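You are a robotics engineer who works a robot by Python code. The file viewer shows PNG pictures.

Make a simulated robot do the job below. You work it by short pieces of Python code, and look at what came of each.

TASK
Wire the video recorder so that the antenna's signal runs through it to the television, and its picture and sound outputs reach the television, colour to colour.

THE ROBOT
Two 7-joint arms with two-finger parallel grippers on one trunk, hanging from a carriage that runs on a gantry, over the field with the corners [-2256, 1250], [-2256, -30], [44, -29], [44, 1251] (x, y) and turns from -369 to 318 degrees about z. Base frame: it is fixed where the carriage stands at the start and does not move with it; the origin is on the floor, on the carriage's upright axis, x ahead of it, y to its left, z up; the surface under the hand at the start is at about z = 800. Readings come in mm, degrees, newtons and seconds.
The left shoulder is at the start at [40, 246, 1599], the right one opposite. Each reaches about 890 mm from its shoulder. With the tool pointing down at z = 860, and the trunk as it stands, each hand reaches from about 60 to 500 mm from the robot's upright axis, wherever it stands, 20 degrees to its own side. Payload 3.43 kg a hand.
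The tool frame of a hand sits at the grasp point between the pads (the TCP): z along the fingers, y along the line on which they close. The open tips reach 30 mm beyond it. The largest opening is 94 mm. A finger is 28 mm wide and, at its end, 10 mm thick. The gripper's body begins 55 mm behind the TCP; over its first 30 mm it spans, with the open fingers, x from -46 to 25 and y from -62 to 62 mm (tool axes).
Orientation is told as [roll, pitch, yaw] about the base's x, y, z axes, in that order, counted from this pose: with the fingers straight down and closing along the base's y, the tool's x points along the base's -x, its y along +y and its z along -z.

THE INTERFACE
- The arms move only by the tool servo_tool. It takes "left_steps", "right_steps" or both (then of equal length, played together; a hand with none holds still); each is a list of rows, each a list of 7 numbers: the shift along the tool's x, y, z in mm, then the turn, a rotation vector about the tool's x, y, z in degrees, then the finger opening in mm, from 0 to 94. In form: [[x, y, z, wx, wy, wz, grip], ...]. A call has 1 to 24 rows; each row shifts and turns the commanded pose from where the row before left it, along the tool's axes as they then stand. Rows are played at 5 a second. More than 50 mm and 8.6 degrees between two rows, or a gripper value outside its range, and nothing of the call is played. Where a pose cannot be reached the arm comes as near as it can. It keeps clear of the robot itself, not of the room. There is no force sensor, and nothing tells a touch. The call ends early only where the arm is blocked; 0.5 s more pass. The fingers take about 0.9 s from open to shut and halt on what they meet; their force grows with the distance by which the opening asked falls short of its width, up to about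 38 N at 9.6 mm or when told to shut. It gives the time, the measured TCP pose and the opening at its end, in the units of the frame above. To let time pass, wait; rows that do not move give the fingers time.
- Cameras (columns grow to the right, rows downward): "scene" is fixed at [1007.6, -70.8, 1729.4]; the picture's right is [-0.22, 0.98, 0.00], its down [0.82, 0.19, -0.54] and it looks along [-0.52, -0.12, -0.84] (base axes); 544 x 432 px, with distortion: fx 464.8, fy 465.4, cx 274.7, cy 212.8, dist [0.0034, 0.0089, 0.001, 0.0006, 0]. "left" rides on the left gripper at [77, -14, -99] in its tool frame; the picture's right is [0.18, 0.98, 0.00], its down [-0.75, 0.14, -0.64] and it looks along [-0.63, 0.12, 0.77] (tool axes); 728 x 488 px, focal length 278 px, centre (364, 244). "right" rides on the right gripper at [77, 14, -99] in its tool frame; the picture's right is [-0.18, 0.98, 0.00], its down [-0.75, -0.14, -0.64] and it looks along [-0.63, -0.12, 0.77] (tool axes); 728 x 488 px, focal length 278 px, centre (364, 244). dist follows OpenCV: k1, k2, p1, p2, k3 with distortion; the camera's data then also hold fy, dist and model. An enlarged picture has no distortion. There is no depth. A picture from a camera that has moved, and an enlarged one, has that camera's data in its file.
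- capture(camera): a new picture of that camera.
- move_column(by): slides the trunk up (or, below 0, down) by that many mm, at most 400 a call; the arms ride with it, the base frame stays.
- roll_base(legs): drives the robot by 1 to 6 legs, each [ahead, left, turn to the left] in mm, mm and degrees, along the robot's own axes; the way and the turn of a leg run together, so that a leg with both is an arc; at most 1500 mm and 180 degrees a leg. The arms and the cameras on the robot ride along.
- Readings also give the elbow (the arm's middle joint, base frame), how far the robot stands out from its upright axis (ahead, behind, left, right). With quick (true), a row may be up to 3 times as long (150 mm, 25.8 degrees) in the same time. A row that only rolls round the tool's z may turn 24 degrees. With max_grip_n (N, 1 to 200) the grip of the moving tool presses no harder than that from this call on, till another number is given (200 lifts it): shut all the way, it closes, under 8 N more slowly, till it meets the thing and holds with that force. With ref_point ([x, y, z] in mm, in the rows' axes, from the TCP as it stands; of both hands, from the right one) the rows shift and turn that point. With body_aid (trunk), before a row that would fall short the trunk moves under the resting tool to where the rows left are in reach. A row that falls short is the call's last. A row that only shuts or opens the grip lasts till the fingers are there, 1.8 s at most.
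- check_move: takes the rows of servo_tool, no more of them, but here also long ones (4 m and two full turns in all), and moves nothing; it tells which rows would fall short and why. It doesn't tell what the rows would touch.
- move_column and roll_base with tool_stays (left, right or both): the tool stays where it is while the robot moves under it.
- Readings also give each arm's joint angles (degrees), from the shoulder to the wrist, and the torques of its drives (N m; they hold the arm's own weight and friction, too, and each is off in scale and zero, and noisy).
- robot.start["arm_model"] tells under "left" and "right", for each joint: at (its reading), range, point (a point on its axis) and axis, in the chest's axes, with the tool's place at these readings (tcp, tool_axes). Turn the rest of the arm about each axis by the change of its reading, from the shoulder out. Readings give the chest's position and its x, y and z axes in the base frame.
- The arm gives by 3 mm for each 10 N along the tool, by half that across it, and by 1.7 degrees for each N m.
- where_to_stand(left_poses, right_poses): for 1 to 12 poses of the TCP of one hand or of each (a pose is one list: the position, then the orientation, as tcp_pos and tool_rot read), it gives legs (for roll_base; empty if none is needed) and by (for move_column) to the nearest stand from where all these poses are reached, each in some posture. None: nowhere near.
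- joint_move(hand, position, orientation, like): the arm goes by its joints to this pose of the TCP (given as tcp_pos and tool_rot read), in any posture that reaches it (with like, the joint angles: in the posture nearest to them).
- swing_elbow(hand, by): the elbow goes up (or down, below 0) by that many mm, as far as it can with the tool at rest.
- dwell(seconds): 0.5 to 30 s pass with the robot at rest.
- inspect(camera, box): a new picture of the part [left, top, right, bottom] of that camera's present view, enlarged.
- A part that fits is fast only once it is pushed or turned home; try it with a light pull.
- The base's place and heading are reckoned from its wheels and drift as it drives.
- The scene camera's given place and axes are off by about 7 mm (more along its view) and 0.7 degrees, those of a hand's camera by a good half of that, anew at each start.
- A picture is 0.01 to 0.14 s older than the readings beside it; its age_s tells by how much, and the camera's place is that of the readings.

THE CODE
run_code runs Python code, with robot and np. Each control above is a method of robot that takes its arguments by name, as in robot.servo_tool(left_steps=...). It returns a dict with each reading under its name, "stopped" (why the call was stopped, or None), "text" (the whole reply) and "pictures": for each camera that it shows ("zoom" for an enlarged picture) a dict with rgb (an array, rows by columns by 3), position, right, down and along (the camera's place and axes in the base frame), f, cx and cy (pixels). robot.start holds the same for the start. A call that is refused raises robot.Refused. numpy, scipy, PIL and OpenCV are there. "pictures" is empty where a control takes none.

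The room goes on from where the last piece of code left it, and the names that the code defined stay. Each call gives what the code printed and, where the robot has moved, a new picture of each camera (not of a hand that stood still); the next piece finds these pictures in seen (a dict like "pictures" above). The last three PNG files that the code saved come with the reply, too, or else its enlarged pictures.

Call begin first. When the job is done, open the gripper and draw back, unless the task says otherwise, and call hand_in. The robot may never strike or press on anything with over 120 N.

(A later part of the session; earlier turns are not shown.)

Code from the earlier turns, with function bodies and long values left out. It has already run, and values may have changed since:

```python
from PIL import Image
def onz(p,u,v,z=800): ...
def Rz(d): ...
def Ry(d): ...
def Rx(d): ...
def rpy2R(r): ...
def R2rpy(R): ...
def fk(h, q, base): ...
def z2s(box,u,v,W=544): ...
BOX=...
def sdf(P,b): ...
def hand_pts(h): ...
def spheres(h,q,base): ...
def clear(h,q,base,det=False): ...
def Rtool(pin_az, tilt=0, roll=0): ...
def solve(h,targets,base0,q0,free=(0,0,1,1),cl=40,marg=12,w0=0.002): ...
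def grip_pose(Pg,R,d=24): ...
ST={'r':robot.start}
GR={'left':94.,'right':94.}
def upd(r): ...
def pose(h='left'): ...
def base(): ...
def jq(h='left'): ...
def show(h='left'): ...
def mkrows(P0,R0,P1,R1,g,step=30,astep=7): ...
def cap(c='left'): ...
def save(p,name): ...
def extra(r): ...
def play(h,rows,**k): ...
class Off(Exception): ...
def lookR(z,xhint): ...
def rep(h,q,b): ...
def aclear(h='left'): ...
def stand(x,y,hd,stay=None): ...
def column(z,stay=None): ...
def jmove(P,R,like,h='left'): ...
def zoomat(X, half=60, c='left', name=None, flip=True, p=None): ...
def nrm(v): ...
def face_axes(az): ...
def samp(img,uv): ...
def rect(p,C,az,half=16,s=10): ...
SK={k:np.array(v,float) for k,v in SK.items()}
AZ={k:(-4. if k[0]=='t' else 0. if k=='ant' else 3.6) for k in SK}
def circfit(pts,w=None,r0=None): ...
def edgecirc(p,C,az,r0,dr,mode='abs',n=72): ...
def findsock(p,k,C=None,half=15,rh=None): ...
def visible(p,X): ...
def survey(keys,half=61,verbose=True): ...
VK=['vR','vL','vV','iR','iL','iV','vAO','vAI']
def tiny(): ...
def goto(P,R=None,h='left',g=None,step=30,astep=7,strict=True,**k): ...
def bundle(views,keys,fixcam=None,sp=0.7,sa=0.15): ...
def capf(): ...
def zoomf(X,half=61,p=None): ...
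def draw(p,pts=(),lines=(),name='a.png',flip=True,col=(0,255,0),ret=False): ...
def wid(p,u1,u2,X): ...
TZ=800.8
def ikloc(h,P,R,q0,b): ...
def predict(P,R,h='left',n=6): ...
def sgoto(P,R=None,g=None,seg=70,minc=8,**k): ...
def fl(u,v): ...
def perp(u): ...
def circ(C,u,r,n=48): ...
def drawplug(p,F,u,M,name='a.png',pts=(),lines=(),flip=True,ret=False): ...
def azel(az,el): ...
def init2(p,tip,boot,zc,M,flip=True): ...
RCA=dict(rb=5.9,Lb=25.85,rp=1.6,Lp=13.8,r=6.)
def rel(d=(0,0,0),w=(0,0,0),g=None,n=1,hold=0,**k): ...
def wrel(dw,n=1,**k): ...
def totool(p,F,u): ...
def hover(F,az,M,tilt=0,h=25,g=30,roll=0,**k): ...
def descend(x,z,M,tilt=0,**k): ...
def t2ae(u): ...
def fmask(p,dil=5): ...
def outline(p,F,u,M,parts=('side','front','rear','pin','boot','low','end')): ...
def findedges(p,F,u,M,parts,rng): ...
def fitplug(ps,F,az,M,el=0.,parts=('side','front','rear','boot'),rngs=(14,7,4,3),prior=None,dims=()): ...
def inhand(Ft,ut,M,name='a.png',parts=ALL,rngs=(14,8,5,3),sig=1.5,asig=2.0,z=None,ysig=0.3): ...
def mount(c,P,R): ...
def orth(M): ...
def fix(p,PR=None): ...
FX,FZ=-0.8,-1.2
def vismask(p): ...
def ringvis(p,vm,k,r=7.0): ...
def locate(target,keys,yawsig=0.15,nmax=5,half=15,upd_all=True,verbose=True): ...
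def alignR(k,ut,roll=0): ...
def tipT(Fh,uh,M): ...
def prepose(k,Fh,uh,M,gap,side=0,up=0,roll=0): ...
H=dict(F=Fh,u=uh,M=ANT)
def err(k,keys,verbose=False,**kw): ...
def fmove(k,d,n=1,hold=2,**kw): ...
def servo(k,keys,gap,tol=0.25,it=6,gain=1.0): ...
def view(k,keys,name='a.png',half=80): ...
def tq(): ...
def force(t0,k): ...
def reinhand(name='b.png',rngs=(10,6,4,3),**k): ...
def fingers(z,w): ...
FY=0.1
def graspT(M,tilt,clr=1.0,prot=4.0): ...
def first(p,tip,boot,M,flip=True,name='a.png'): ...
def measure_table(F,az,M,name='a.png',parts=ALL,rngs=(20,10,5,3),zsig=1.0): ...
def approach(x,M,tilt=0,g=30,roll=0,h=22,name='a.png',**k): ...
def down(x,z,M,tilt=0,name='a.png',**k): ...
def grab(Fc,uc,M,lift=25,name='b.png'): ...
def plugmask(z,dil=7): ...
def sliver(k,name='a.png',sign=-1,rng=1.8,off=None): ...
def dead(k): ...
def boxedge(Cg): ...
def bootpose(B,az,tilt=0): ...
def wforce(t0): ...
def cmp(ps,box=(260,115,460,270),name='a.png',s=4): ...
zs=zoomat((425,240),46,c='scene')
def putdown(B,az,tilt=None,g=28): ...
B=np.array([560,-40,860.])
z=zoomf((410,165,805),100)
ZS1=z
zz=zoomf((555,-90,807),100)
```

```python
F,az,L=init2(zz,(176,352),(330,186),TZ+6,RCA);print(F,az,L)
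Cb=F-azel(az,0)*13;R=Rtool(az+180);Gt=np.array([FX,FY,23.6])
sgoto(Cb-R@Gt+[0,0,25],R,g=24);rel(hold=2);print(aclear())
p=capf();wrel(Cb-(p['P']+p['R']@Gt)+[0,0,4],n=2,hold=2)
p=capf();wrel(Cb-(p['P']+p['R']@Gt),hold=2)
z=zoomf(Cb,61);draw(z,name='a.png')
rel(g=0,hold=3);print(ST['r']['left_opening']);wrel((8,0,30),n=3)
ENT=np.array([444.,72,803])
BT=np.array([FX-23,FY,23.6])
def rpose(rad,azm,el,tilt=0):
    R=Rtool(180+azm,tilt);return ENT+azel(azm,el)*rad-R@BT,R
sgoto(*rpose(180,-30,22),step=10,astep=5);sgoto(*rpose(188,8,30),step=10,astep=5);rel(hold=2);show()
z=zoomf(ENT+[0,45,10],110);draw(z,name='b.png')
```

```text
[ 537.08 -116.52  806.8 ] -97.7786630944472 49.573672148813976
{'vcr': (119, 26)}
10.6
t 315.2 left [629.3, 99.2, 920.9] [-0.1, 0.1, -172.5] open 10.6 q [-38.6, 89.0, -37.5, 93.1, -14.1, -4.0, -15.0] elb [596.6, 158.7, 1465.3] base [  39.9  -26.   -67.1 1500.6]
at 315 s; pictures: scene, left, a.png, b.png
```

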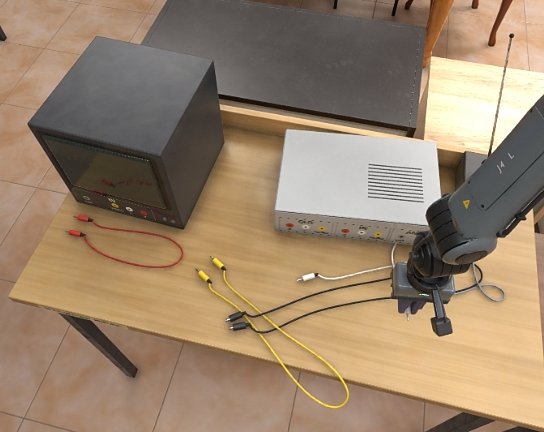

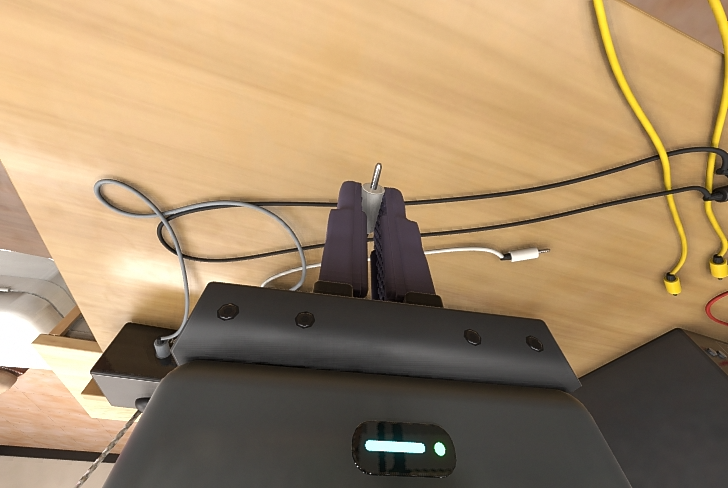

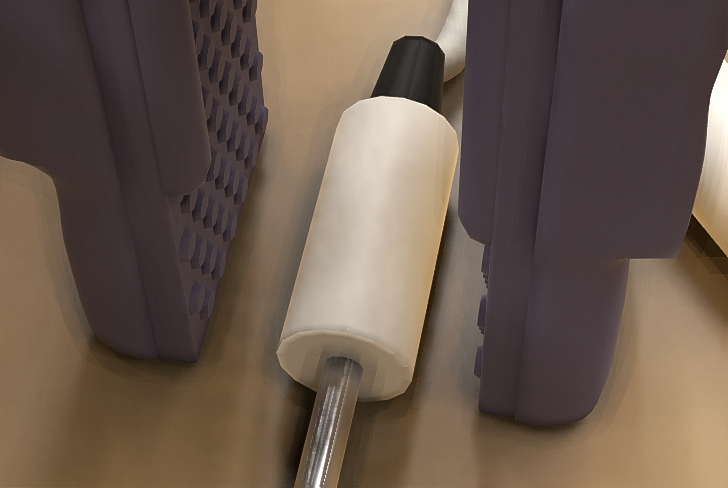

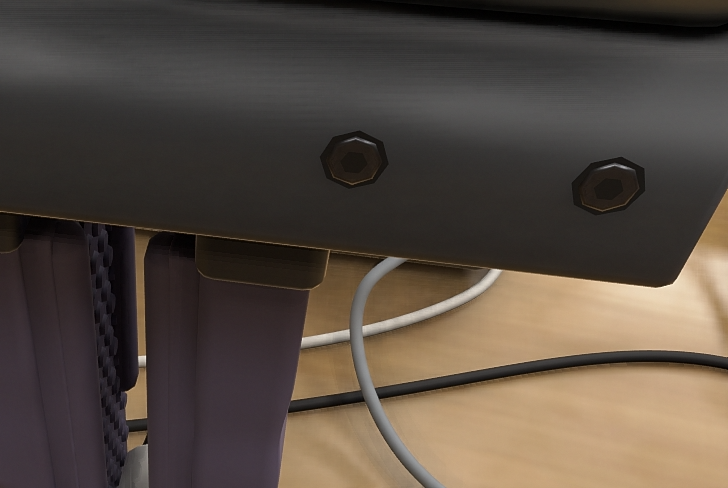

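```python
sgoto(*rpose(190,6,32,-25),step=10,astep=5);rel(hold=2);show()
t0=tq();P0,_=pose();dirp=azel(6,32)
def wforce(t0):
    P,R,pts,axs=fk('left',jq(),base());J=np.cross(axs,(P+R@BT-pts))/1000
    return np.linalg.lstsq(J,tq()-t0,rcond=None)[0]
cmd=0;ims=[]
for i in range(8):
    wrel(dirp*6,n=2,hold=2);cmd+=6;f=wforce(t0);print(cmd,round((pose()[0]-P0)@dirp,1),f,round(np.linalg.norm(f),1))
    if np.linalg.norm(f)>21: break
zs=zoomat((400,240),55,c='scene');save(zs,'a.png');cmp(cap('scene'),name='b.png')
```

```text
t 317.3 left [615.2, 89.3, 935.9] [0.0, 24.9, -173.6] open 10.6 q [-40.5, 87.0, -40.2, 106.4, -1.1, -42.0, -20.0] elb [591.1, 166.1, 1453.9] base [  39.9  -26.   -67.1 1500.6]
6 5.9 [-0.2   0.03 -1.6 ] 1.6
12 12.6 [ 0.61  0.09 -2.1 ] 2.2
18 16.6 [ 4.23 -0.96 -2.4 ] 5.0
24 19.4 [ 8.22  0.18 -0.45] 8.2
30 19.7 [13.26  0.49  0.84] 13.3
36 26.3 [13.03  1.55  3.33] 13.5
42 32.7 [12.87  1.46  2.84] 13.3
48 36.0 [14.92  0.92  3.62] 15.4
at 327 s; pictures: scene, left, a.png, b.png
```

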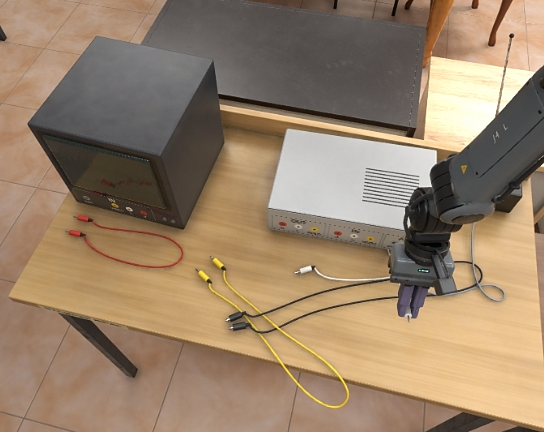

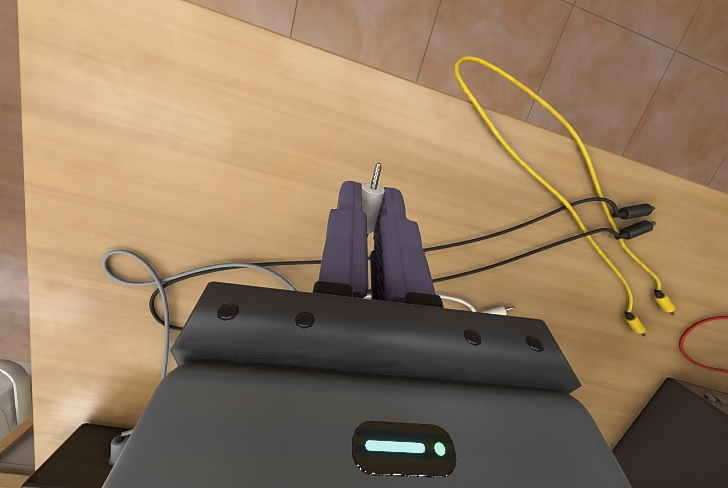

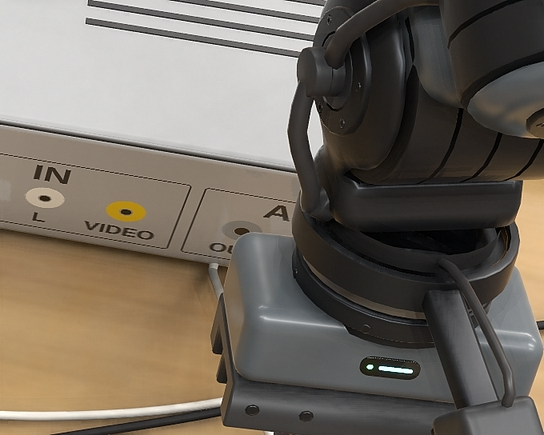

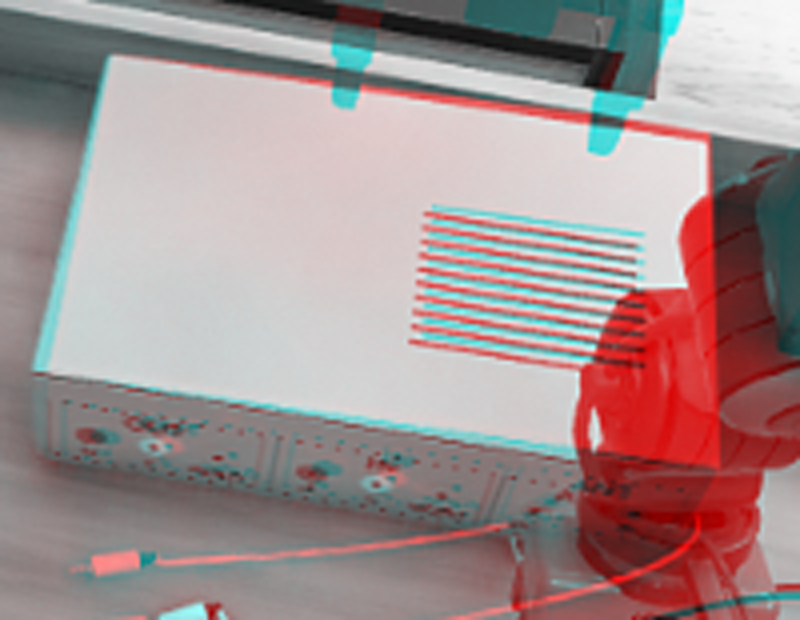

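```python
wrel(-dirp*35,n=3,hold=2);print(wforce(t0))
ps=cap('scene');ENT=onz(ps,392,248,TZ+2);print(ENT)
for b0 in[(40,-26,-10,1440),(40,-26,0,1420),(40,-26,10,1400),(40,-26,-20,1400)]:
    print(b0)
    for nm,h,T,q0 in(('L near','left',(np.array([640,110,870.]),Rtool(190,-15)),[30,40,-30,50,0,-60,-140]),('L far','left',(np.array([700,115,875.]),Rtool(190,-15)),[30,40,-30,50,0,-60,-140]),
                  ('R','right',(np.array([478,20,885.]),Rtool(90)),[30,20,0,50,0,-60,0]),('R2','right',(np.array([478,20,885.]),Rtool(0)),[30,20,0,50,0,-60,0])):
        c,q,b=solve(h,[T],b0,q0,free=(0,0,0,0));print('  ',nm,round(c,1),rep(h,q[0],b))
tiny()
```

```text
[ 0.86  0.7  -0.11]
[466.52  77.   802.8 ]
(40, -26, -10, 1440)
   L near 0.0 q=[ 49.  27. -75.  59. -51. -36. -57.] elb=[ 385.  294. 1241.] armclear rods 40
   L far 0.0 q=[ 49.  18. -57.  38. -47. -39. -80.] elb=[ 392.  243. 1235.] armclear rods 40
   R 0.8 q=[ 34. -15. -48.  44. -55. -70.   1.] elb=[ 250. -201. 1186.] armclear vcr 135
   R2 0.8 q=[ 34. -15. -48.  45. -54. -71.  90.] elb=[ 250. -201. 1185.] armclear vcr 135
(40, -26, 0, 1420)
   L near 0.0 q=[ 62.  13. -94.  48. -52. -23. -50.] elb=[ 376.  264. 1258.] armclear rods 40
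   L far 7.4 q=[  52.    1.  -45.   22.  -36.  -46. -106.] elb=[ 362.  205. 1230.] armclear rods 15
   R 0.0 q=[ 26.  -9. -32.  61. -64. -83.   6.] elb=[ 247. -204. 1132.] armclear tv 120
   R2 0.0 q=[ 18. -10. -30.  68. -40. -88.  71.] elb=[ 211. -199. 1114.] armclear tv 122
(40, -26, 10, 1400)
   L near 0.1 q=[  71.   -8. -123.   35.  -47.    0.  -37.] elb=[ 353.  207. 1275.] armclear rods 40
   L far 348.3 q=[  54.  -16.  -19.   10.   -0.  -51. -155.] elb=[ 329.  168. 1235.] armclear rods 6
   R 0.0 q=[  9.  -6. -23.  84. -18. -95. -38.] elb=[ 194. -201. 1073.] armclear tv 118
   R2 0.0 q=[  9.  -5. -29.  85.   2. -95.  37.] elb=[ 194. -205. 1072.] armclear tv 114
(40, -26, -20, 1400)
   L near 0.0 q=[ 44.  44. -67.  78. -59. -39. -44.] elb=[ 416.  329. 1220.] armclear rods 40
   L far 0.0 q=[ 46.  38. -60.  62. -58. -38. -58.] elb=[ 427.  296. 1214.] armclear rods 40
   R 162.3 q=[ 25. -22. -45.  54. -28. -84. -33.] elb=[ 183. -183. 1131.] armclear vcr 134
   R2 162.3 q=[ 25. -22. -45.  54. -28. -84.  57.] elb=[ 183. -183. 1131.] armclear vcr 134
at 331 s; pictures: scene, left, t.png
```

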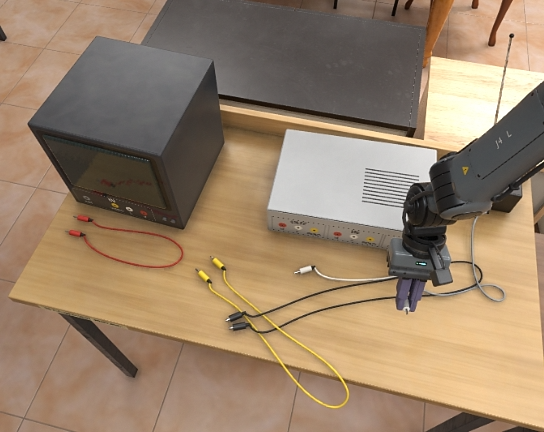

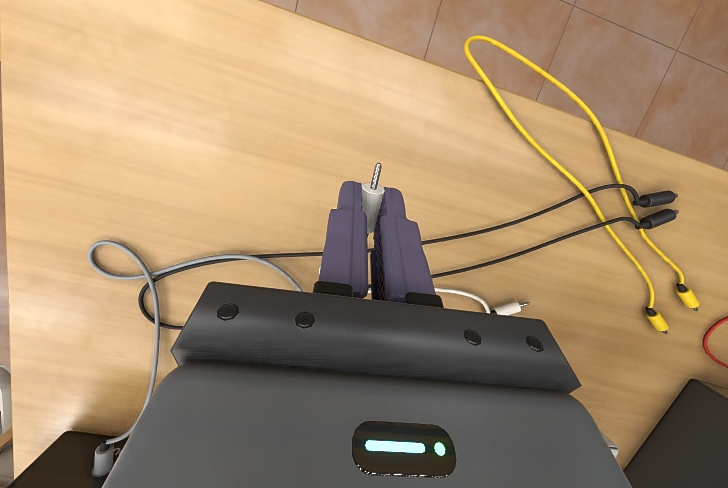

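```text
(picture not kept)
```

```python
P,R=pose();goto((590,85,895),Rtool(188,-15),step=8);show()
for hd in(-48,-30,-14):
    stand(40,-26 if hd<-40 else 10,hd,'left');show();print(aclear())
    if min([min(v) for v in aclear().values()]+[99])<15: break
show('right');tiny()
```

```text
t 332.6 left [590.4, 84.4, 893.5] [0.0, 15.0, -171.8] open 10.6 q [-36.1, 79.5, -39.0, 99.9, -9.5, -32.3, -20.5] elb [575.5, 183.5, 1420.6] base [  40.   -27.3  -67.1 1500.1]

t 335.9 left [590.8, 81.9, 894.0] [0.1, 14.9, -172.1] open 10.6 q [-10.5, 63.8, -34.0, 94.5, -34.6, -40.6, -41.6] elb [473.2, 308.3, 1334.0] base [  40.   -25.5  -48.6 1499.4]
{}

t 340.2 left [590.3, 84.8, 893.7] [0.0, 14.7, -171.8] open 10.6 q [17.1, 40.6, -43.0, 80.3, -46.1, -51.9, -58.8] elb [387.1, 331.1, 1249.1] base [  40.3    9.3  -29.5 1499.3]
{'rods': (63, 252)}

t 343.0 left [590.1, 84.9, 893.7] [-0.2, 14.5, -171.6] open 10.6 q [31.0, 24.2, -52.8, 65.4, -44.5, -53.1, -71.2] elb [339.5, 310.3, 1233.8] base [  40.3    9.3  -13.8 1499.3]
{'rods': (17, 252)}
t 343.0 right [649.0, -646.0, 1725.3] [-119.9, -67.4, 82.7] open 94.1 q [71.2, 36.0, -18.2, 74.7, -2.1, -44.1, 11.0] elb [238.3, -489.0, 1435.7] base [  40.3    9.3  -13.8 1499.3]
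at 343 s; pictures: scene, right, left, t.png
```

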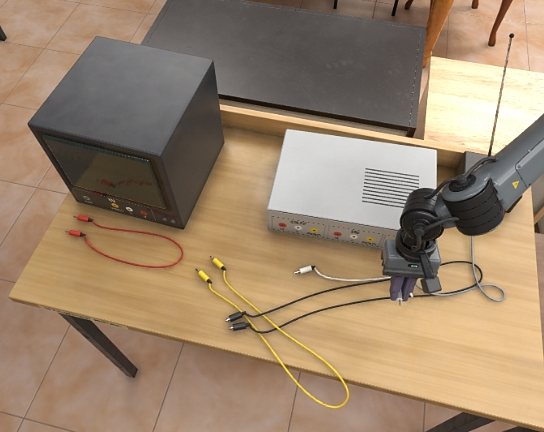

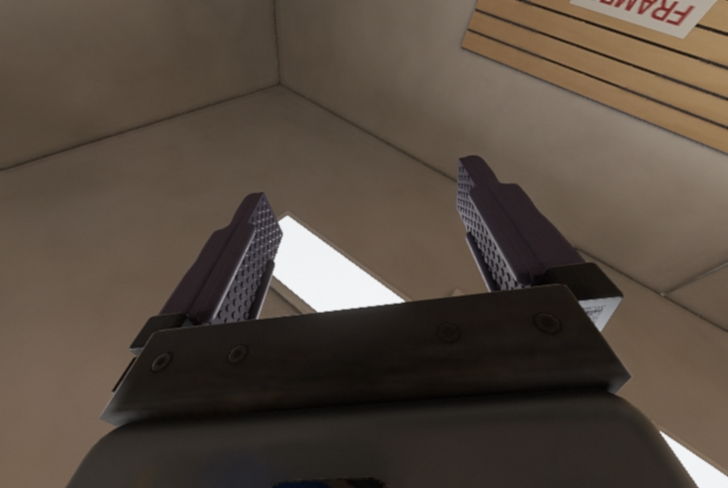

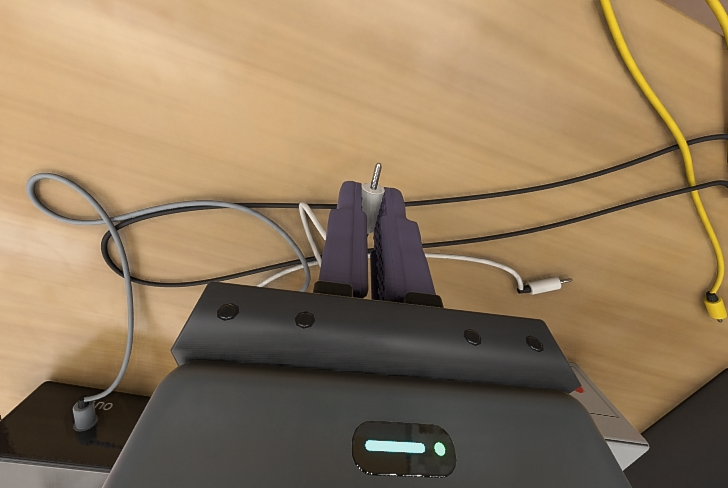

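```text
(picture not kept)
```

```python
BOX['rods']=(np.array([222.,275,1125]),np.array([18.,110,78]),0.);BOX['rods2']=(np.array([248.,272,960]),np.array([20.,65,90]),0.)
r=upd(robot.swing_elbow(hand='left',by=70));print(extra(r));show();print(aclear())
column(1440,'left');show();print(aclear())
if min([min(v) for v in aclear().values()]+[99])<50:
    r=upd(robot.swing_elbow(hand='left',by=60));show();print(aclear())
Pr=np.array([440,-150,1060.]);Rr=Rtool(10,15)
c,q,b=solve('right',[(Pr,Rr)],base(),[25,5,-35,70,-30,-70,30],free=(0,0,0,0),w0=0.02);print(c,rep('right',q[0],b))
P0,R0=pose('right');Pm=np.array([520,-250,1300.]);Rm=Rtool(10,60)
rows=mkrows(P0,R0,Pm,Rm,94,step=45,astep=8);print(len(rows));print(robot.check_move(right_steps=rows[:24])['text']);tiny()
```

```text
t 344.6 left [589.8, 85.2, 893.4] [-0.2, 14.5, -171.5] open 10.6 q [51.5, 26.5, -90.6, 64.6, -47.6, -33.9, -40.6] elb [408.6, 302.5, 1302.3] base [  40.2    9.4  -13.8 1499. ]
{}

t 346.2 left [590.2, 85.1, 893.9] [-0.2, 14.5, -171.5] open 10.6 q [55.2, 31.2, -87.2, 75.7, -57.6, -36.7, -33.4] elb [420.1, 324.5, 1264.9] base [  41.5    9.9  -13.8 1439.3]
{}
0.9177689758119426 q=[   0.   -7.  -18.  115.  -21. -103.   14.] elb=[  64. -197. 1104.] armclear tv 158
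13
every row is in reach
at 346 s; pictures: scene, right, t.png
```

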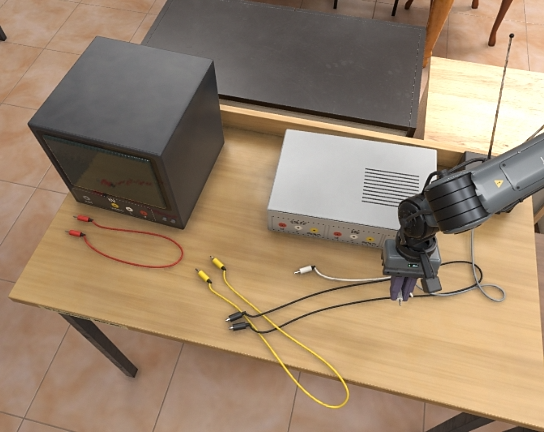

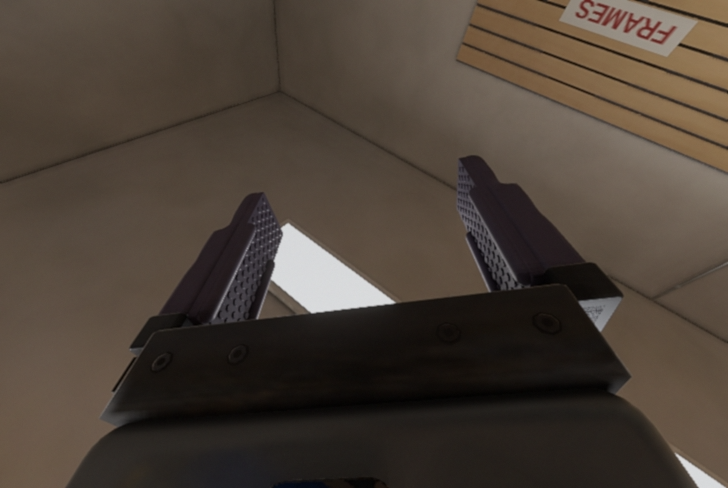

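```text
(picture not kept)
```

```python
def rgo(P,R,g=None,**k):
    w,q,e=predict(np.array(P,float),R,h='right');print('pred',w,q,round(e,1))
    if w[0]<15: raise Off()
    goto(P,R,h='right',g=g,**k);show('right');print(aclear('right'))
rgo((560,-400,1480),orth(pose('right')[1]+Rm),g=94)
rgo(Pm,Rm)
rgo((540,-140,1100),Rtool(15,35))
rgo((510,-60,960),Rtool(10,10),g=0);tiny()
```

```text
pred (96, 'tv') [ 42.19  -2.71  16.86 121.86 -55.86 -82.23  26.26] 0.1
t 348.8 right [557.7, -400.5, 1478.6] [-51.8, -71.7, 37.8] open 94.1 q [41.0, -2.6, 15.9, 122.3, -50.9, -81.7, 22.3] elb [260.0, -290.8, 1201.9] base [  41.5    9.7  -13.8 1439.3]
{}
pred (142, 'tv') [ 13.13 -23.    -4.39 131.83  25.46 -90.56 -50.87] 3.1
t 352.8 right [517.7, -247.8, 1300.2] [0.0, -59.9, 10.3] open 94.1 q [18.9, -9.9, -16.1, 130.3, 60.5, -93.5, -66.7] elb [167.8, -207.4, 1137.1] base [  41.4    9.9  -13.8 1439.5]
{}
pred (141, 'tv') [ 10.56 -14.75 -26.64 104.98  59.18 -82.   -63.32] 0.0
goto off by [ -9.6 -51.5  99.9] 12.7 | right hand out of reach, approached as far as the arm can: row 5 (row 5: the arm would meet the robot's body; short by 29.0 mm and 3.0 degrees)
Traceback (most recent call last):
  File "code76", line 8, in <module>
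    rgo((540,-140,1100),Rtool(15,35))
    ~~~^^^^^^^^^^^^^^^^^^^^^^^^^^^^^^
  File "code76", line 5, in rgo
    goto(P,R,h='right',g=g,**k);show('right');print(aclear('right'))
    ~~~~^^^^^^^^^^^^^^^^^^^^^^^
  File "code23", line 15, in goto
    if strict and (e>8 or ea>3): raise Off()
                                 ^^^^^^^^^^^
Off
at 355 s; pictures: scene, right
```

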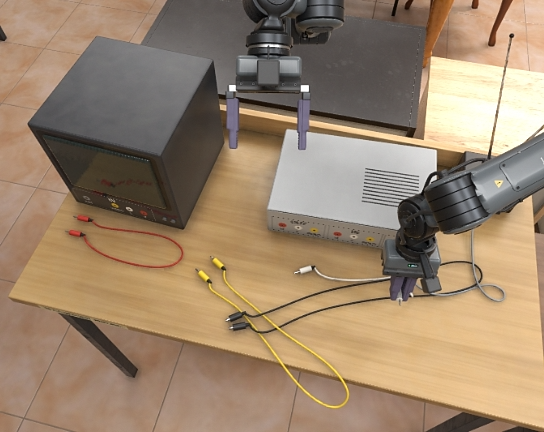

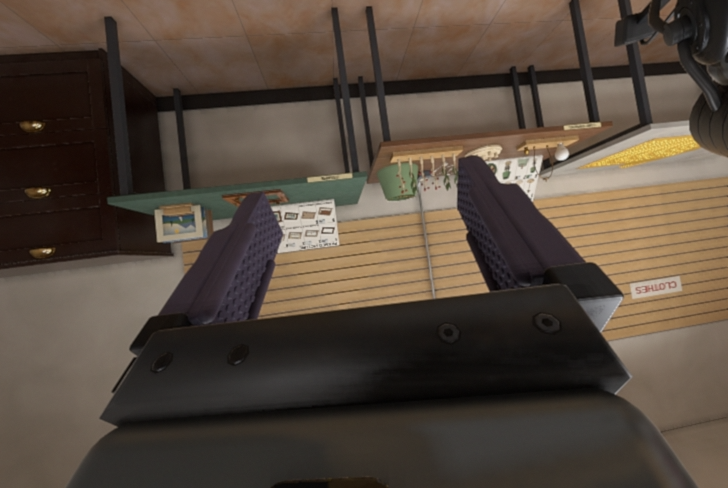

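```python
show('right')
rgo((560,-190,1060),Rtool(15,55))
rgo((540,-110,980),Rtool(20,25),g=0)
r=upd(robot.swing_elbow(hand='right',by=40));print(extra(r));show('right');tiny()
```

```text
t 354.7 right [530.4, -191.5, 1199.9] [-0.5, -47.5, 12.9] open 94.1 q [15.9, -9.3, -26.3, 118.6, 73.8, -88.1, -73.9] elb [147.9, -201.0, 1128.9] base [  39.     8.8  -13.8 1440.7]
pred (121, 'tv') [ -1.56 -22.9    5.54 104.41 -22.46 -55.17 -20.86] 0.0
goto off by [-29.6  -1.6 140.1] 7.9 | right hand out of reach, approached as far as the arm can: row 1 (row 1: the arm would meet the robot's body; short by 27.0 mm and 2.0 degrees)
Traceback (most recent call last):
  File "code77", line 3, in <module>
    rgo((560,-190,1060),Rtool(15,55))
    ~~~^^^^^^^^^^^^^^^^^^^^^^^^^^^^^^
  File "code76", line 5, in rgo
    goto(P,R,h='right',g=g,**k);show('right');print(aclear('right'))
    ~~~~^^^^^^^^^^^^^^^^^^^^^^^
  File "code23", line 15, in goto
    if strict and (e>8 or ea>3): raise Off()
                                 ^^^^^^^^^^^
Off
at 355 s; pictures: scene
```

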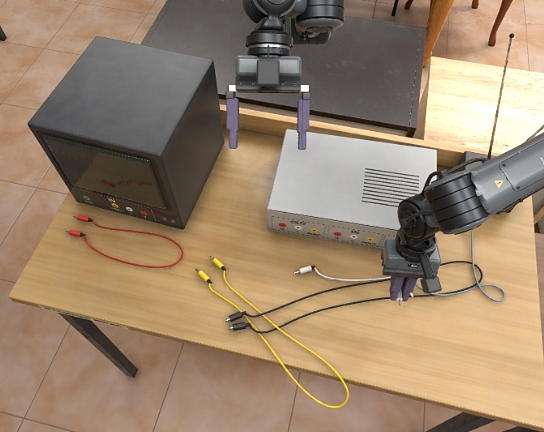

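```python
c,q,b=solve('right',[(np.array([560,-150,1100.]),Rtool(20,40))],base(),[25,15,-40,95,0,-65,10],free=(0,0,0,0),w0=0.02);print(c,rep('right',q[0],b))
r=upd(robot.joint_move(hand='right',position=[560,-150,1100],orientation=[float(v) for v in R2rpy(Rtool(20,40))],like=[float(v) for v in q[0]]));print(extra(r));show('right');print(aclear('right'));show();tiny()
```

```text
0.6905780089087737 q=[  9. -11.  -8. 105. -35. -77.   9.] elb=[ 118. -192. 1119.] armclear tv 141
Traceback (most recent call last):
  File "code78", line 3, in <module>
    r=upd(robot.joint_move(hand='right',position=[560,-150,1100],orientation=[float(v) for v in R2rpy(Rtool(20,40))],like=[float(v) for v in q[0]]));print(extra(r));show('right');print(aclear('right'));show();tiny()
          ~~~~~~~~~~~~~~~~^^^^^^^^^^^^^^^^^^^^^^^^^^^^^^^^^^^^^^^^^^^^^^^^^^^^^^^^^^^^^^^^^^^^^^^^^^^^^^^^^^^^^^^^^^^^^^^^^^^^^^^^^^^^^^^^^^^^^^^^^
Refused: it found no way there; nothing moved
at 355 s; pictures: scene
```

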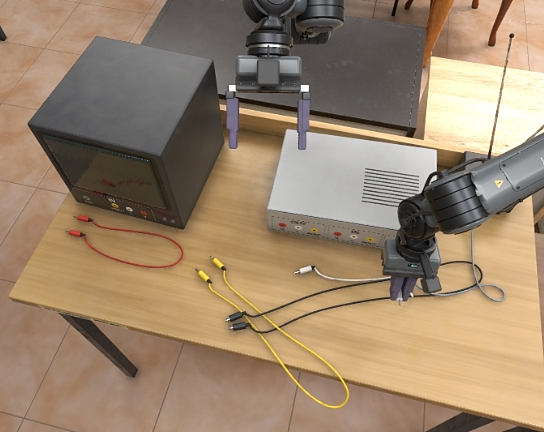

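```python
rgo((520,-290,1210),Rtool(0,55))
stand(40,120,-6,'left');show();print(aclear());show('right')
column(1415,'left');show();print(aclear());show('right');print(aclear('right'));tiny()
```

```text
pred (158, 'tv') [  6.81 -23.    -0.58 126.09  35.15 -77.24 -61.31] 21.3
goto off by [10.4 98.3 -9.8] 14.6 | right hand out of reach, approached as far as the arm can: row 1 (row 1: the arm would meet the robot's body; short by 25.0 mm and 4.0 degrees)
Traceback (most recent call last):
  File "code79", line 2, in <module>
    rgo((520,-290,1210),Rtool(0,55))
    ~~~^^^^^^^^^^^^^^^^^^^^^^^^^^^^^
  File "code76", line 5, in rgo
    goto(P,R,h='right',g=g,**k);show('right');print(aclear('right'))
    ~~~~^^^^^^^^^^^^^^^^^^^^^^^
  File "code23", line 15, in goto
    if strict and (e>8 or ea>3): raise Off()
                                 ^^^^^^^^^^^
Off
at 355 s; pictures: scene
```

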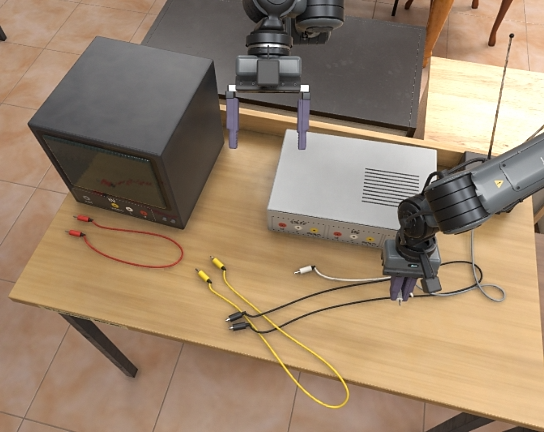

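```python
P,R=pose('right')
# null-space scan
q=jq('right');b=base()
for sgn in(1,-1):
    qq=q.copy()
    for i in range(8):
        for _ in range(5):
            P1,R1,pts,axs=fk('right',qq,b);J=np.vstack([np.cross(axs,P1-pts).T,axs.T*200]);nv=np.linalg.svd(J)[2][-1]
            if i==0 and _==0: prev=nv*sgn
            nv=nv*np.sign(nv@prev);prev=nv;qq=qq+nv*4;qq,_e=ikloc('right',P,R,qq,b)
        print(sgn,qq.round(),fk('right',qq,b)[2][3].round(),round(_e,1))
tiny()
```

```text
1 [ 12. -11. -23. 120.  58. -87. -63.] [ 133. -189. 1124.] 0.0
1 [  9. -12. -20. 121.  42. -86. -51.] [ 119. -180. 1121.] 0.1
1 [  7. -13. -17. 122.  27. -86. -40.] [ 109. -172. 1120.] 0.0
1 [  6. -15. -13. 123.  11. -86. -28.] [ 104. -164. 1120.] 0.0
1 [  5. -17.  -9. 123.  -5. -86. -17.] [ 103. -156. 1122.] 0.0
1 [  6. -18.  -4. 122. -21. -86.  -6.] [ 107. -149. 1125.] 0.0
1 [  7. -20.   0. 122. -37. -86.   6.] [ 116. -143. 1129.] 0.0
1 [  9. -22.   4. 121. -52. -86.  17.] [ 129. -138. 1135.] 0.0
-1 [ 18.  -8. -28. 117.  84. -89. -81.] [ 162. -211. 1133.] 0.1
-1 [ 19.  -7. -29. 117.  87. -89. -83.] [ 166. -215. 1135.] 0.1
-1 [ 18.  -8. -28. 117.  84. -89. -81.] [ 162. -211. 1133.] 0.1
-1 [ 19.  -7. -29. 117.  87. -89. -83.] [ 166. -215. 1135.] 0.1
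-1 [ 18.  -8. -28. 117.  84. -89. -81.] [ 162. -211. 1133.] 0.1
-1 [ 19.  -7. -29. 117.  87. -89. -83.] [ 166. -215. 1135.] 0.1
-1 [ 18.  -8. -28. 117.  84. -89. -81.] [ 162. -211. 1133.] 0.1
-1 [ 19.  -7. -29. 117.  87. -89. -83.] [ 166. -215. 1135.] 0.1
at 355 s; pictures: t.png
```

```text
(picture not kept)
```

```python
def jpath(h,q1,n=10,go=True):
    q0=jq(h);b=base();q1=np.array(q1,float);Pm,Rm=pose(h);Pf,Rf,_,_=fk(h,q0,b);rows=[];Pp,Rp=Pf,Rf;worst=999
    for t in np.linspace(0,1,n+1)[1:]:
        q=q0+(q1-q0)*t;P,R,pts,_=fk(h,q,b);rows+=mkrows(Pp,Rp,P,R,GR[h],step=40,astep=8);Pp,Rp=P,R
        worst=min(worst,clear(h,q,b).min())
    print('end',P,R2rpy(R),'elbow',pts[3],'clear',round(worst),len(rows),robot.check_move(**{h+'_steps':rows[:24]})['text'])
    if go and worst>20:
        r=play(h,rows);print(extra(r));show(h)
jpath('right',[25,20,-30,105,30,-45,-30],go=False)
jpath('right',[25,20,-30,105,30,-45,-30])
tiny()
```

```text
end [ 643.38 -361.16 1280.76] [-80.27 -47.78  63.  ] elbow [ 151.68 -376.54 1158.8 ] clear 62 10 every row is in reach
end [ 643.38 -361.16 1280.76] [-80.27 -47.78  63.  ] elbow [ 151.68 -376.54 1158.8 ] clear 62 10 every row is in reach
right joints allow a turn about the tool's z of: [30.0, -270.0]
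t 358.4 right [646.0, -365.2, 1281.1] [-80.3, -47.9, 62.8] open 94.1 q [19.0, 0.0, -11.3, 105.0, 21.1, -39.5, -49.8] elb [156.0, -268.9, 1127.7] base [  39.     8.8  -13.8 1441.1]
at 358 s; pictures: scene, right, t.png
```

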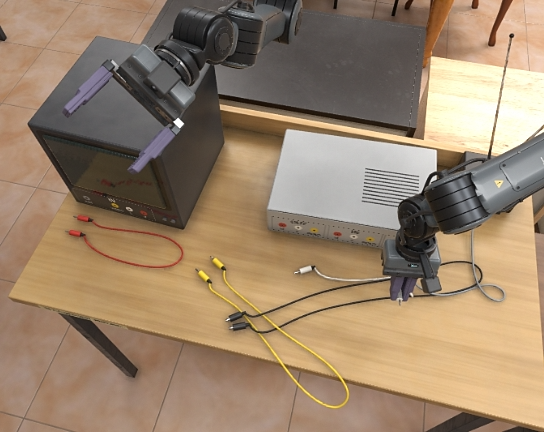

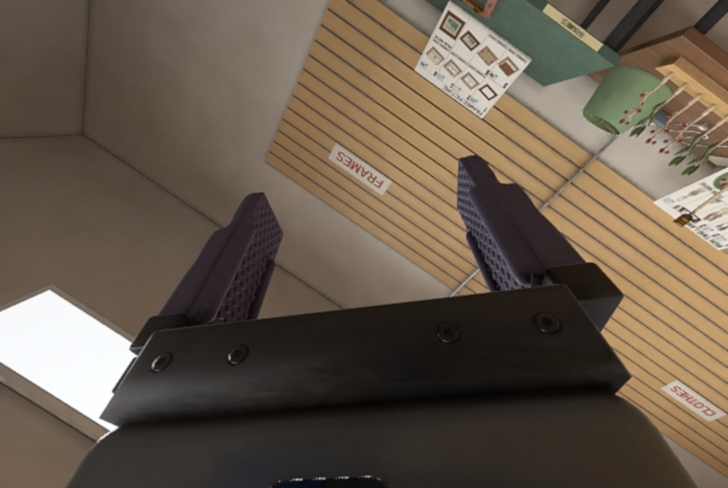

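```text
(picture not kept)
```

```python
stand(40,120,-6,'left');show();print(aclear());show('right')
column(1415,'left');show();print(aclear());show('right');print(aclear('right'))
for q0 in([20,20,-40,70,-10,-70,10],[40,40,-70,80,-30,-40,40],[60,45,-90,80,-50,-20,60]):
  for az in(0,45):
    c,q,b=solve('right',[(np.array([492,15,885.]),Rtool(az,-3))],base(),q0,free=(0,0,0,0),w0=0.01);print(az,round(c,1),rep('right',q[0],b))
tiny()
```

```text
t 362.7 left [590.9, 82.6, 894.2] [-0.4, 14.3, -172.1] open 10.6 q [57.5, 1.1, -87.7, 47.2, -57.8, -35.8, -40.1] elb [391.8, 307.5, 1262.2] base [  41.1  122.1   -6.4 1440.7]
{}
t 362.7 right [691.7, -167.7, 1281.1] [-80.3, -48.0, 70.5] open 94.1 q [18.9, 0.0, -11.3, 105.1, 21.2, -39.5, -49.8] elb [192.6, -136.1, 1131.5] base [  41.1  122.1   -6.4 1440.7]

t 363.9 left [591.0, 83.2, 894.1] [-0.4, 14.3, -172.0] open 10.6 q [59.0, 3.0, -85.5, 52.3, -62.6, -37.7, -36.7] elb [398.7, 319.3, 1241.7] base [  42.   123.6   -6.4 1415.2]
{'rods': (55, 288)}
t 363.9 right [692.6, -168.0, 1256.0] [-80.3, -48.0, 70.6] open 94.1 q [18.9, 0.0, -11.3, 105.1, 21.1, -39.6, -49.8] elb [194.4, -134.9, 1108.4] base [  42.   123.6   -6.4 1415.2]
{}
0 0.1 q=[ 12.  -6. -23.  79.   0. -95.  17.] elb=[ 155.  -90. 1092.] armclear vcr 136
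45 0.1 q=[ 13.  -5. -21.  78. -21. -95.  -9.] elb=[ 161.  -96. 1094.] armclear vcr 136
0 0.7 q=[ 61.  12. -92.  66. -72. -20. 135.] elb=[ 342. -197. 1249.] armclear vcr 138
45 0.4 q=[ 62.  11. -95.  67. -72. -21.  93.] elb=[ 346. -191. 1254.] armclear vcr 138
0 0.4 q=[ 61.  12. -93.  66. -72. -20. 136.] elb=[ 342. -197. 1249.] armclear vcr 138
45 0.1 q=[ 62.  11. -95.  67. -72. -21.  93.] elb=[ 347. -191. 1254.] armclear vcr 138
at 364 s; pictures: scene, right, t.png
```

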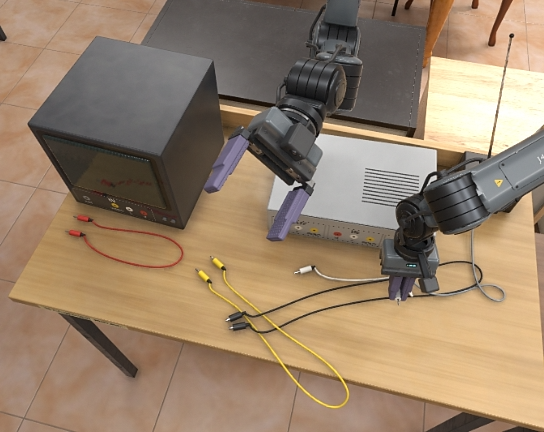

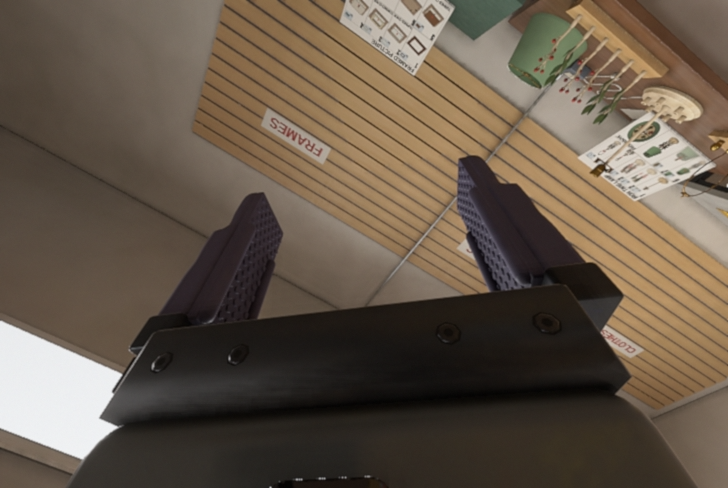

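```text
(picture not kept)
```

```python
ENT=np.array([466.5,77,803]);Pl,Rl=rpose(183,8,14,-12);print(Pl,predict(Pl,Rl))
goto(Pl,Rl,step=10,astep=4);show();print(aclear())
c,q,b=solve('right',[(np.array([520,-60,960.]),Rtool(60,0,10))],base(),[12,0,-20,85,0,-85,-50],free=(0,0,0,0),w0=0.01);print(round(c,1),rep('right',q[0],b))
GR['right']=0.
jpath('right',q[0],go=False)
```

```text
[660.52 104.37 875.3 ] ((56, 'rods'), array([ 61.08, -13.08, -77.26,   7.42, -50.73, -25.9 , -68.26]), np.float64(0.03798421136867981))
t 366.0 left [661.9, 103.1, 874.5] [0.1, 12.3, -171.8] open 10.6 q [60.7, -13.8, -72.7, 5.5, -48.5, -28.6, -73.0] elb [380.6, 222.8, 1266.5] base [  41.7  123.7   -6.4 1416.4]
{'rods': (65, 357)}
2.2 q=[  17.   -8.   -7.   83.    0. -110.  -57.] elb=[ 189.  -90. 1106.] armclear vcr 162
end [520.   -60.   959.99] [10. -0. 60.] elbow [ 188.59  -89.54 1106.03] clear 137 20 every row is in reach
at 366 s; pictures: scene, left
```

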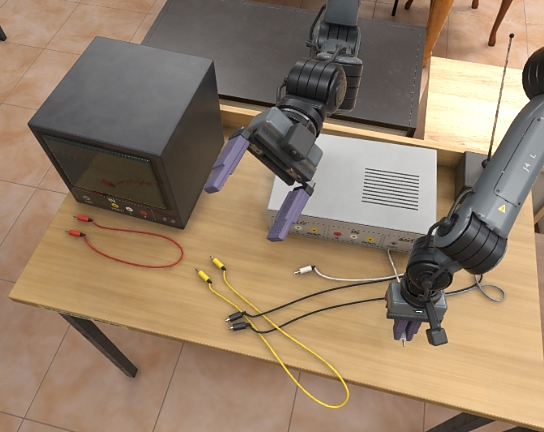

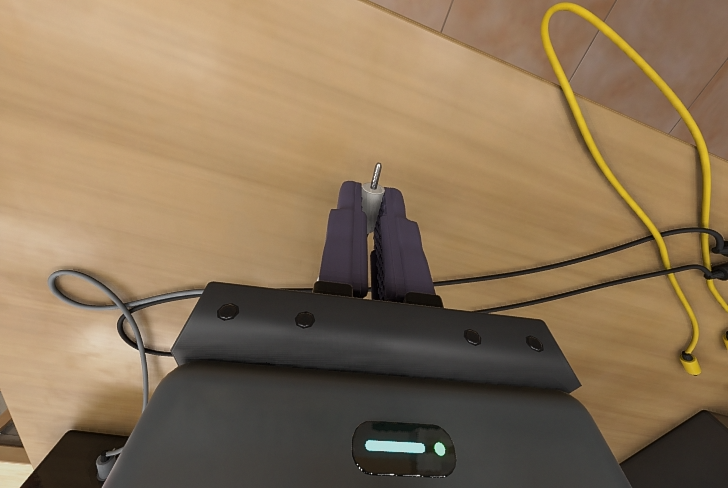

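```python
Pl,Rl=rpose(180,8,16,-35);goto(Pl,Rl,step=10,astep=4);show()
stand(42,90,-8,'left');column(1395,'left');show();print(aclear())
for d in(0,60,110): print(d,predict(Pl+azel(10,10)*d,Rl))
Pr=np.array([560,-130,1010.]);Rr=Rtool(90,0,10)
c,q,b=solve('right',[(Pr,Rr)],base(),[62,25,-90,80,-65,-20,50],free=(0,0,0,0),w0=0.01);print(round(c,1),rep('right',q[0],b))
c2,q2,b=solve('right',[(np.array([490,0,885.]),Rtool(90,0,-3))],base(),q[0],free=(0,0,0,0),w0=0.01);print(round(c2,1),rep('right',q2[0],b));tiny()
```

```text
t 367.8 left [642.8, 101.6, 885.9] [-0.3, 34.5, -172.1] open 10.6 q [66.3, 2.8, -110.9, 56.1, -44.3, -40.0, -26.7] elb [414.3, 318.3, 1268.3] base [  41.4  122.6   -6.4 1414.8]


t 370.8 left [642.4, 101.6, 888.1] [-0.5, 34.9, -172.4] open 10.6 q [69.1, 11.9, -110.4, 67.8, -46.4, -42.9, -23.8] elb [428.4, 325.6, 1260.9] base [  41.6   90.8   -7.9 1395.9]
{'rods': (69, 292)}
0 ((68, 'rods'), array([  68.83,   11.66, -110.58,   66.98,  -45.6 ,  -42.71,  -24.  ]), np.float64(0.0011745246691218416))
60 ((70, 'rods'), array([  70.24,    9.02, -110.74,   55.01,  -42.34,  -34.19,  -31.09]), np.float64(0.0007308371835426805))
110 ((70, 'rods'), array([  70.12,    4.23, -110.73,   40.02,  -39.96,  -25.52,  -38.02]), np.float64(0.01627061187561389))
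0.2 q=[  91.   14. -118.   66.  -72.   19.   44.] elb=[ 372. -259. 1385.] armclear tv 241
0.1 q=[  76.    7. -118.   77.  -57.  -10.   64.] elb=[ 369. -217. 1302.] armclear vcr 135
at 371 s; pictures: scene, right, left, t.png
```

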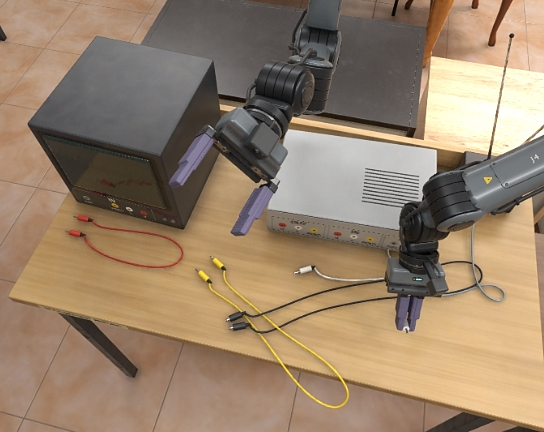

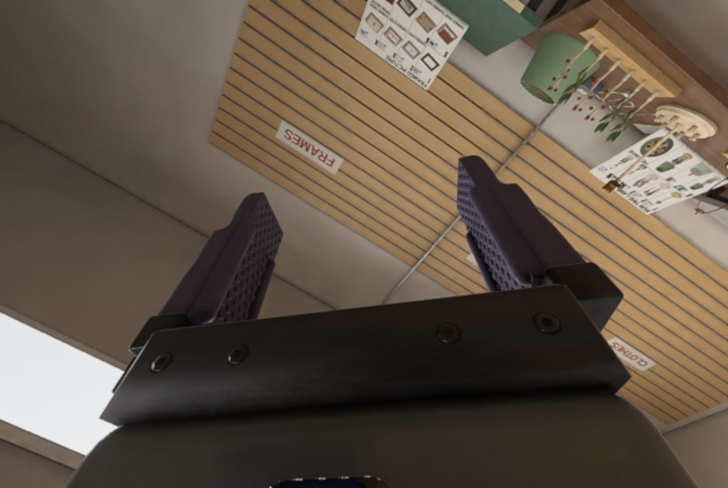

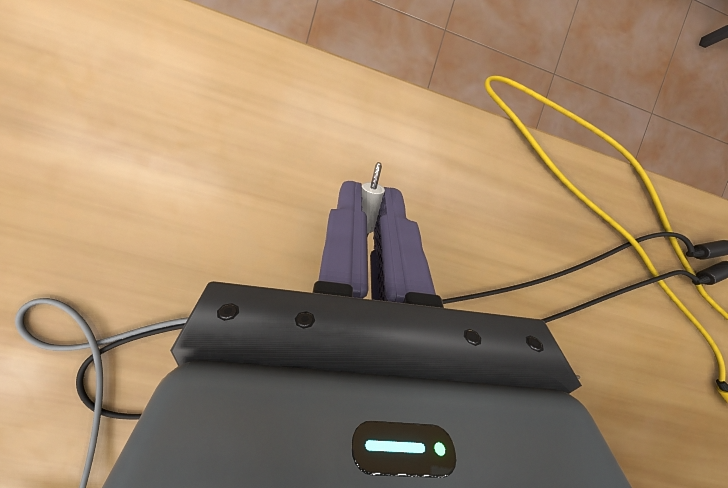

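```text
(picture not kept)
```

```python
Pr=np.array([560,-170,1080.]);Rr=Rtool(90,25,10)
c,q,b=solve('right',[(Pr,Rr)],base(),[80,30,-100,85,-60,0,50],free=(0,0,0,0),w0=0.01);print(round(c,1),rep('right',q[0],b))
q0=jq('right')
for t in np.linspace(0,1,6):
    qq=q0+(q[0]-q0)*t;P,R,pts,_=fk('right',qq,b);print(P.round(),pts[3].round(),pts[5].round(),round(clear('right',qq,b).min()))
r=upd(robot.joint_move(hand='right',position=[float(v) for v in Pr],orientation=[float(v) for v in R2rpy(Rr)],like=[float(v) for v in q[0]]));print(extra(r));show('right');print(aclear('right'));tiny()
```

```text
0.1 q=[  90.   33. -104.   70.  -72.   31.   34.] elb=[ 324. -356. 1388.] armclear tv 182
[ 683. -219. 1237.] [ 186. -172. 1085.] [ 499. -173. 1259.] 144
[ 716.  -18. 1333.] [ 250. -210. 1127.] [ 536.  -70. 1300.] 113
[ 676.  129. 1300.] [ 298. -248. 1184.] [ 548.  -11. 1289.] 112
[ 629.  141. 1184.] [ 327. -285. 1250.] [ 563.  -25. 1250.] 143
[ 599.   16. 1089.] [ 336. -321. 1320.] [ 584. -113. 1228.] 197
[ 560. -170. 1080.] [ 324. -356. 1388.] [ 590. -250. 1250.] 103

t 374.4 right [560.8, -170.2, 1080.1] [11.1, -24.7, 85.3] open 94.1 q [90.3, 33.2, -103.5, 70.9, -72.1, 31.0, 34.3] elb [324.7, -360.6, 1387.4] base [  41.8   87.8   -7.9 1391.1]
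{}
at 374 s; pictures: scene, right, t.png
```

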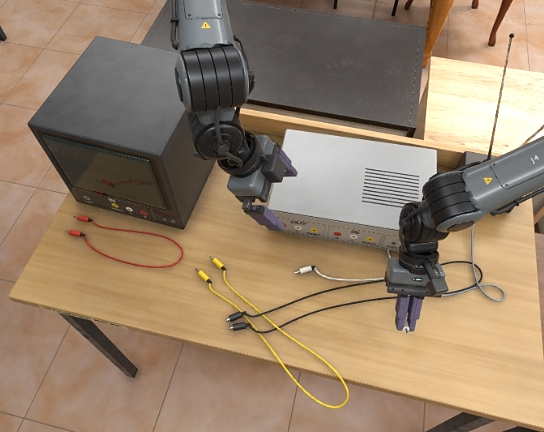

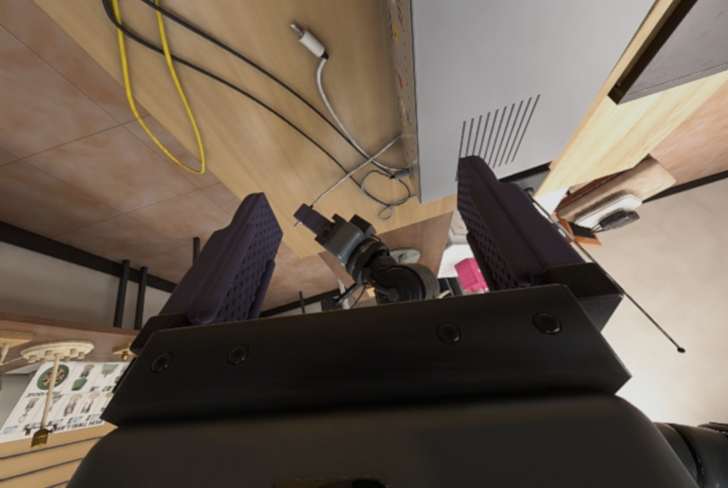

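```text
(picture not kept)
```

```python
pr=cap('right');print(onz(pr,412,0,887),onz(pr,420,200,887))
ps=cap('scene');print(onz(ps,300,214,887),onz(ps,390,227,887))
rgo((510,-40,960),Rtool(92,18,0),g=0)
rgo((500,-18,890),Rtool(92,18,0),step=10)
pr=cap('right');Image.fromarray(pr['rgb'][::-1,::-1]).save('a.png');print(aclear('right'))
```

```text
[ 472.08 -158.95  887.  ] [460.9  131.17 887.  ]
[ 476.79 -135.91  887.  ] [466.46  55.01 887.  ]
pred (182, 'tv') [  77.49   25.92 -103.59   86.47  -56.5     1.62   49.23] 0.0
t 376.2 right [509.3, -41.5, 961.2] [0.1, -17.7, 92.2] open 0.0 q [76.7, 26.4, -103.1, 86.0, -56.9, 1.2, 48.1] elb [333.8, -323.7, 1317.4] base [  41.8   90.6   -7.9 1397.2]
{}
pred (133, 'vcr') [  69.72   20.69 -106.     77.7   -50.33   -1.07   44.89] 0.0
t 378.3 right [499.3, -18.3, 888.8] [-0.3, -18.2, 91.9] open 0.0 q [70.3, 21.1, -106.4, 78.7, -49.9, -1.1, 45.7] elb [339.8, -291.1, 1271.8] base [  41.9   89.1   -7.9 1392.5]
{'vcr': (131, 48)}
{'vcr': (131, 48)}
at 378 s; pictures: scene, right, a.png
```

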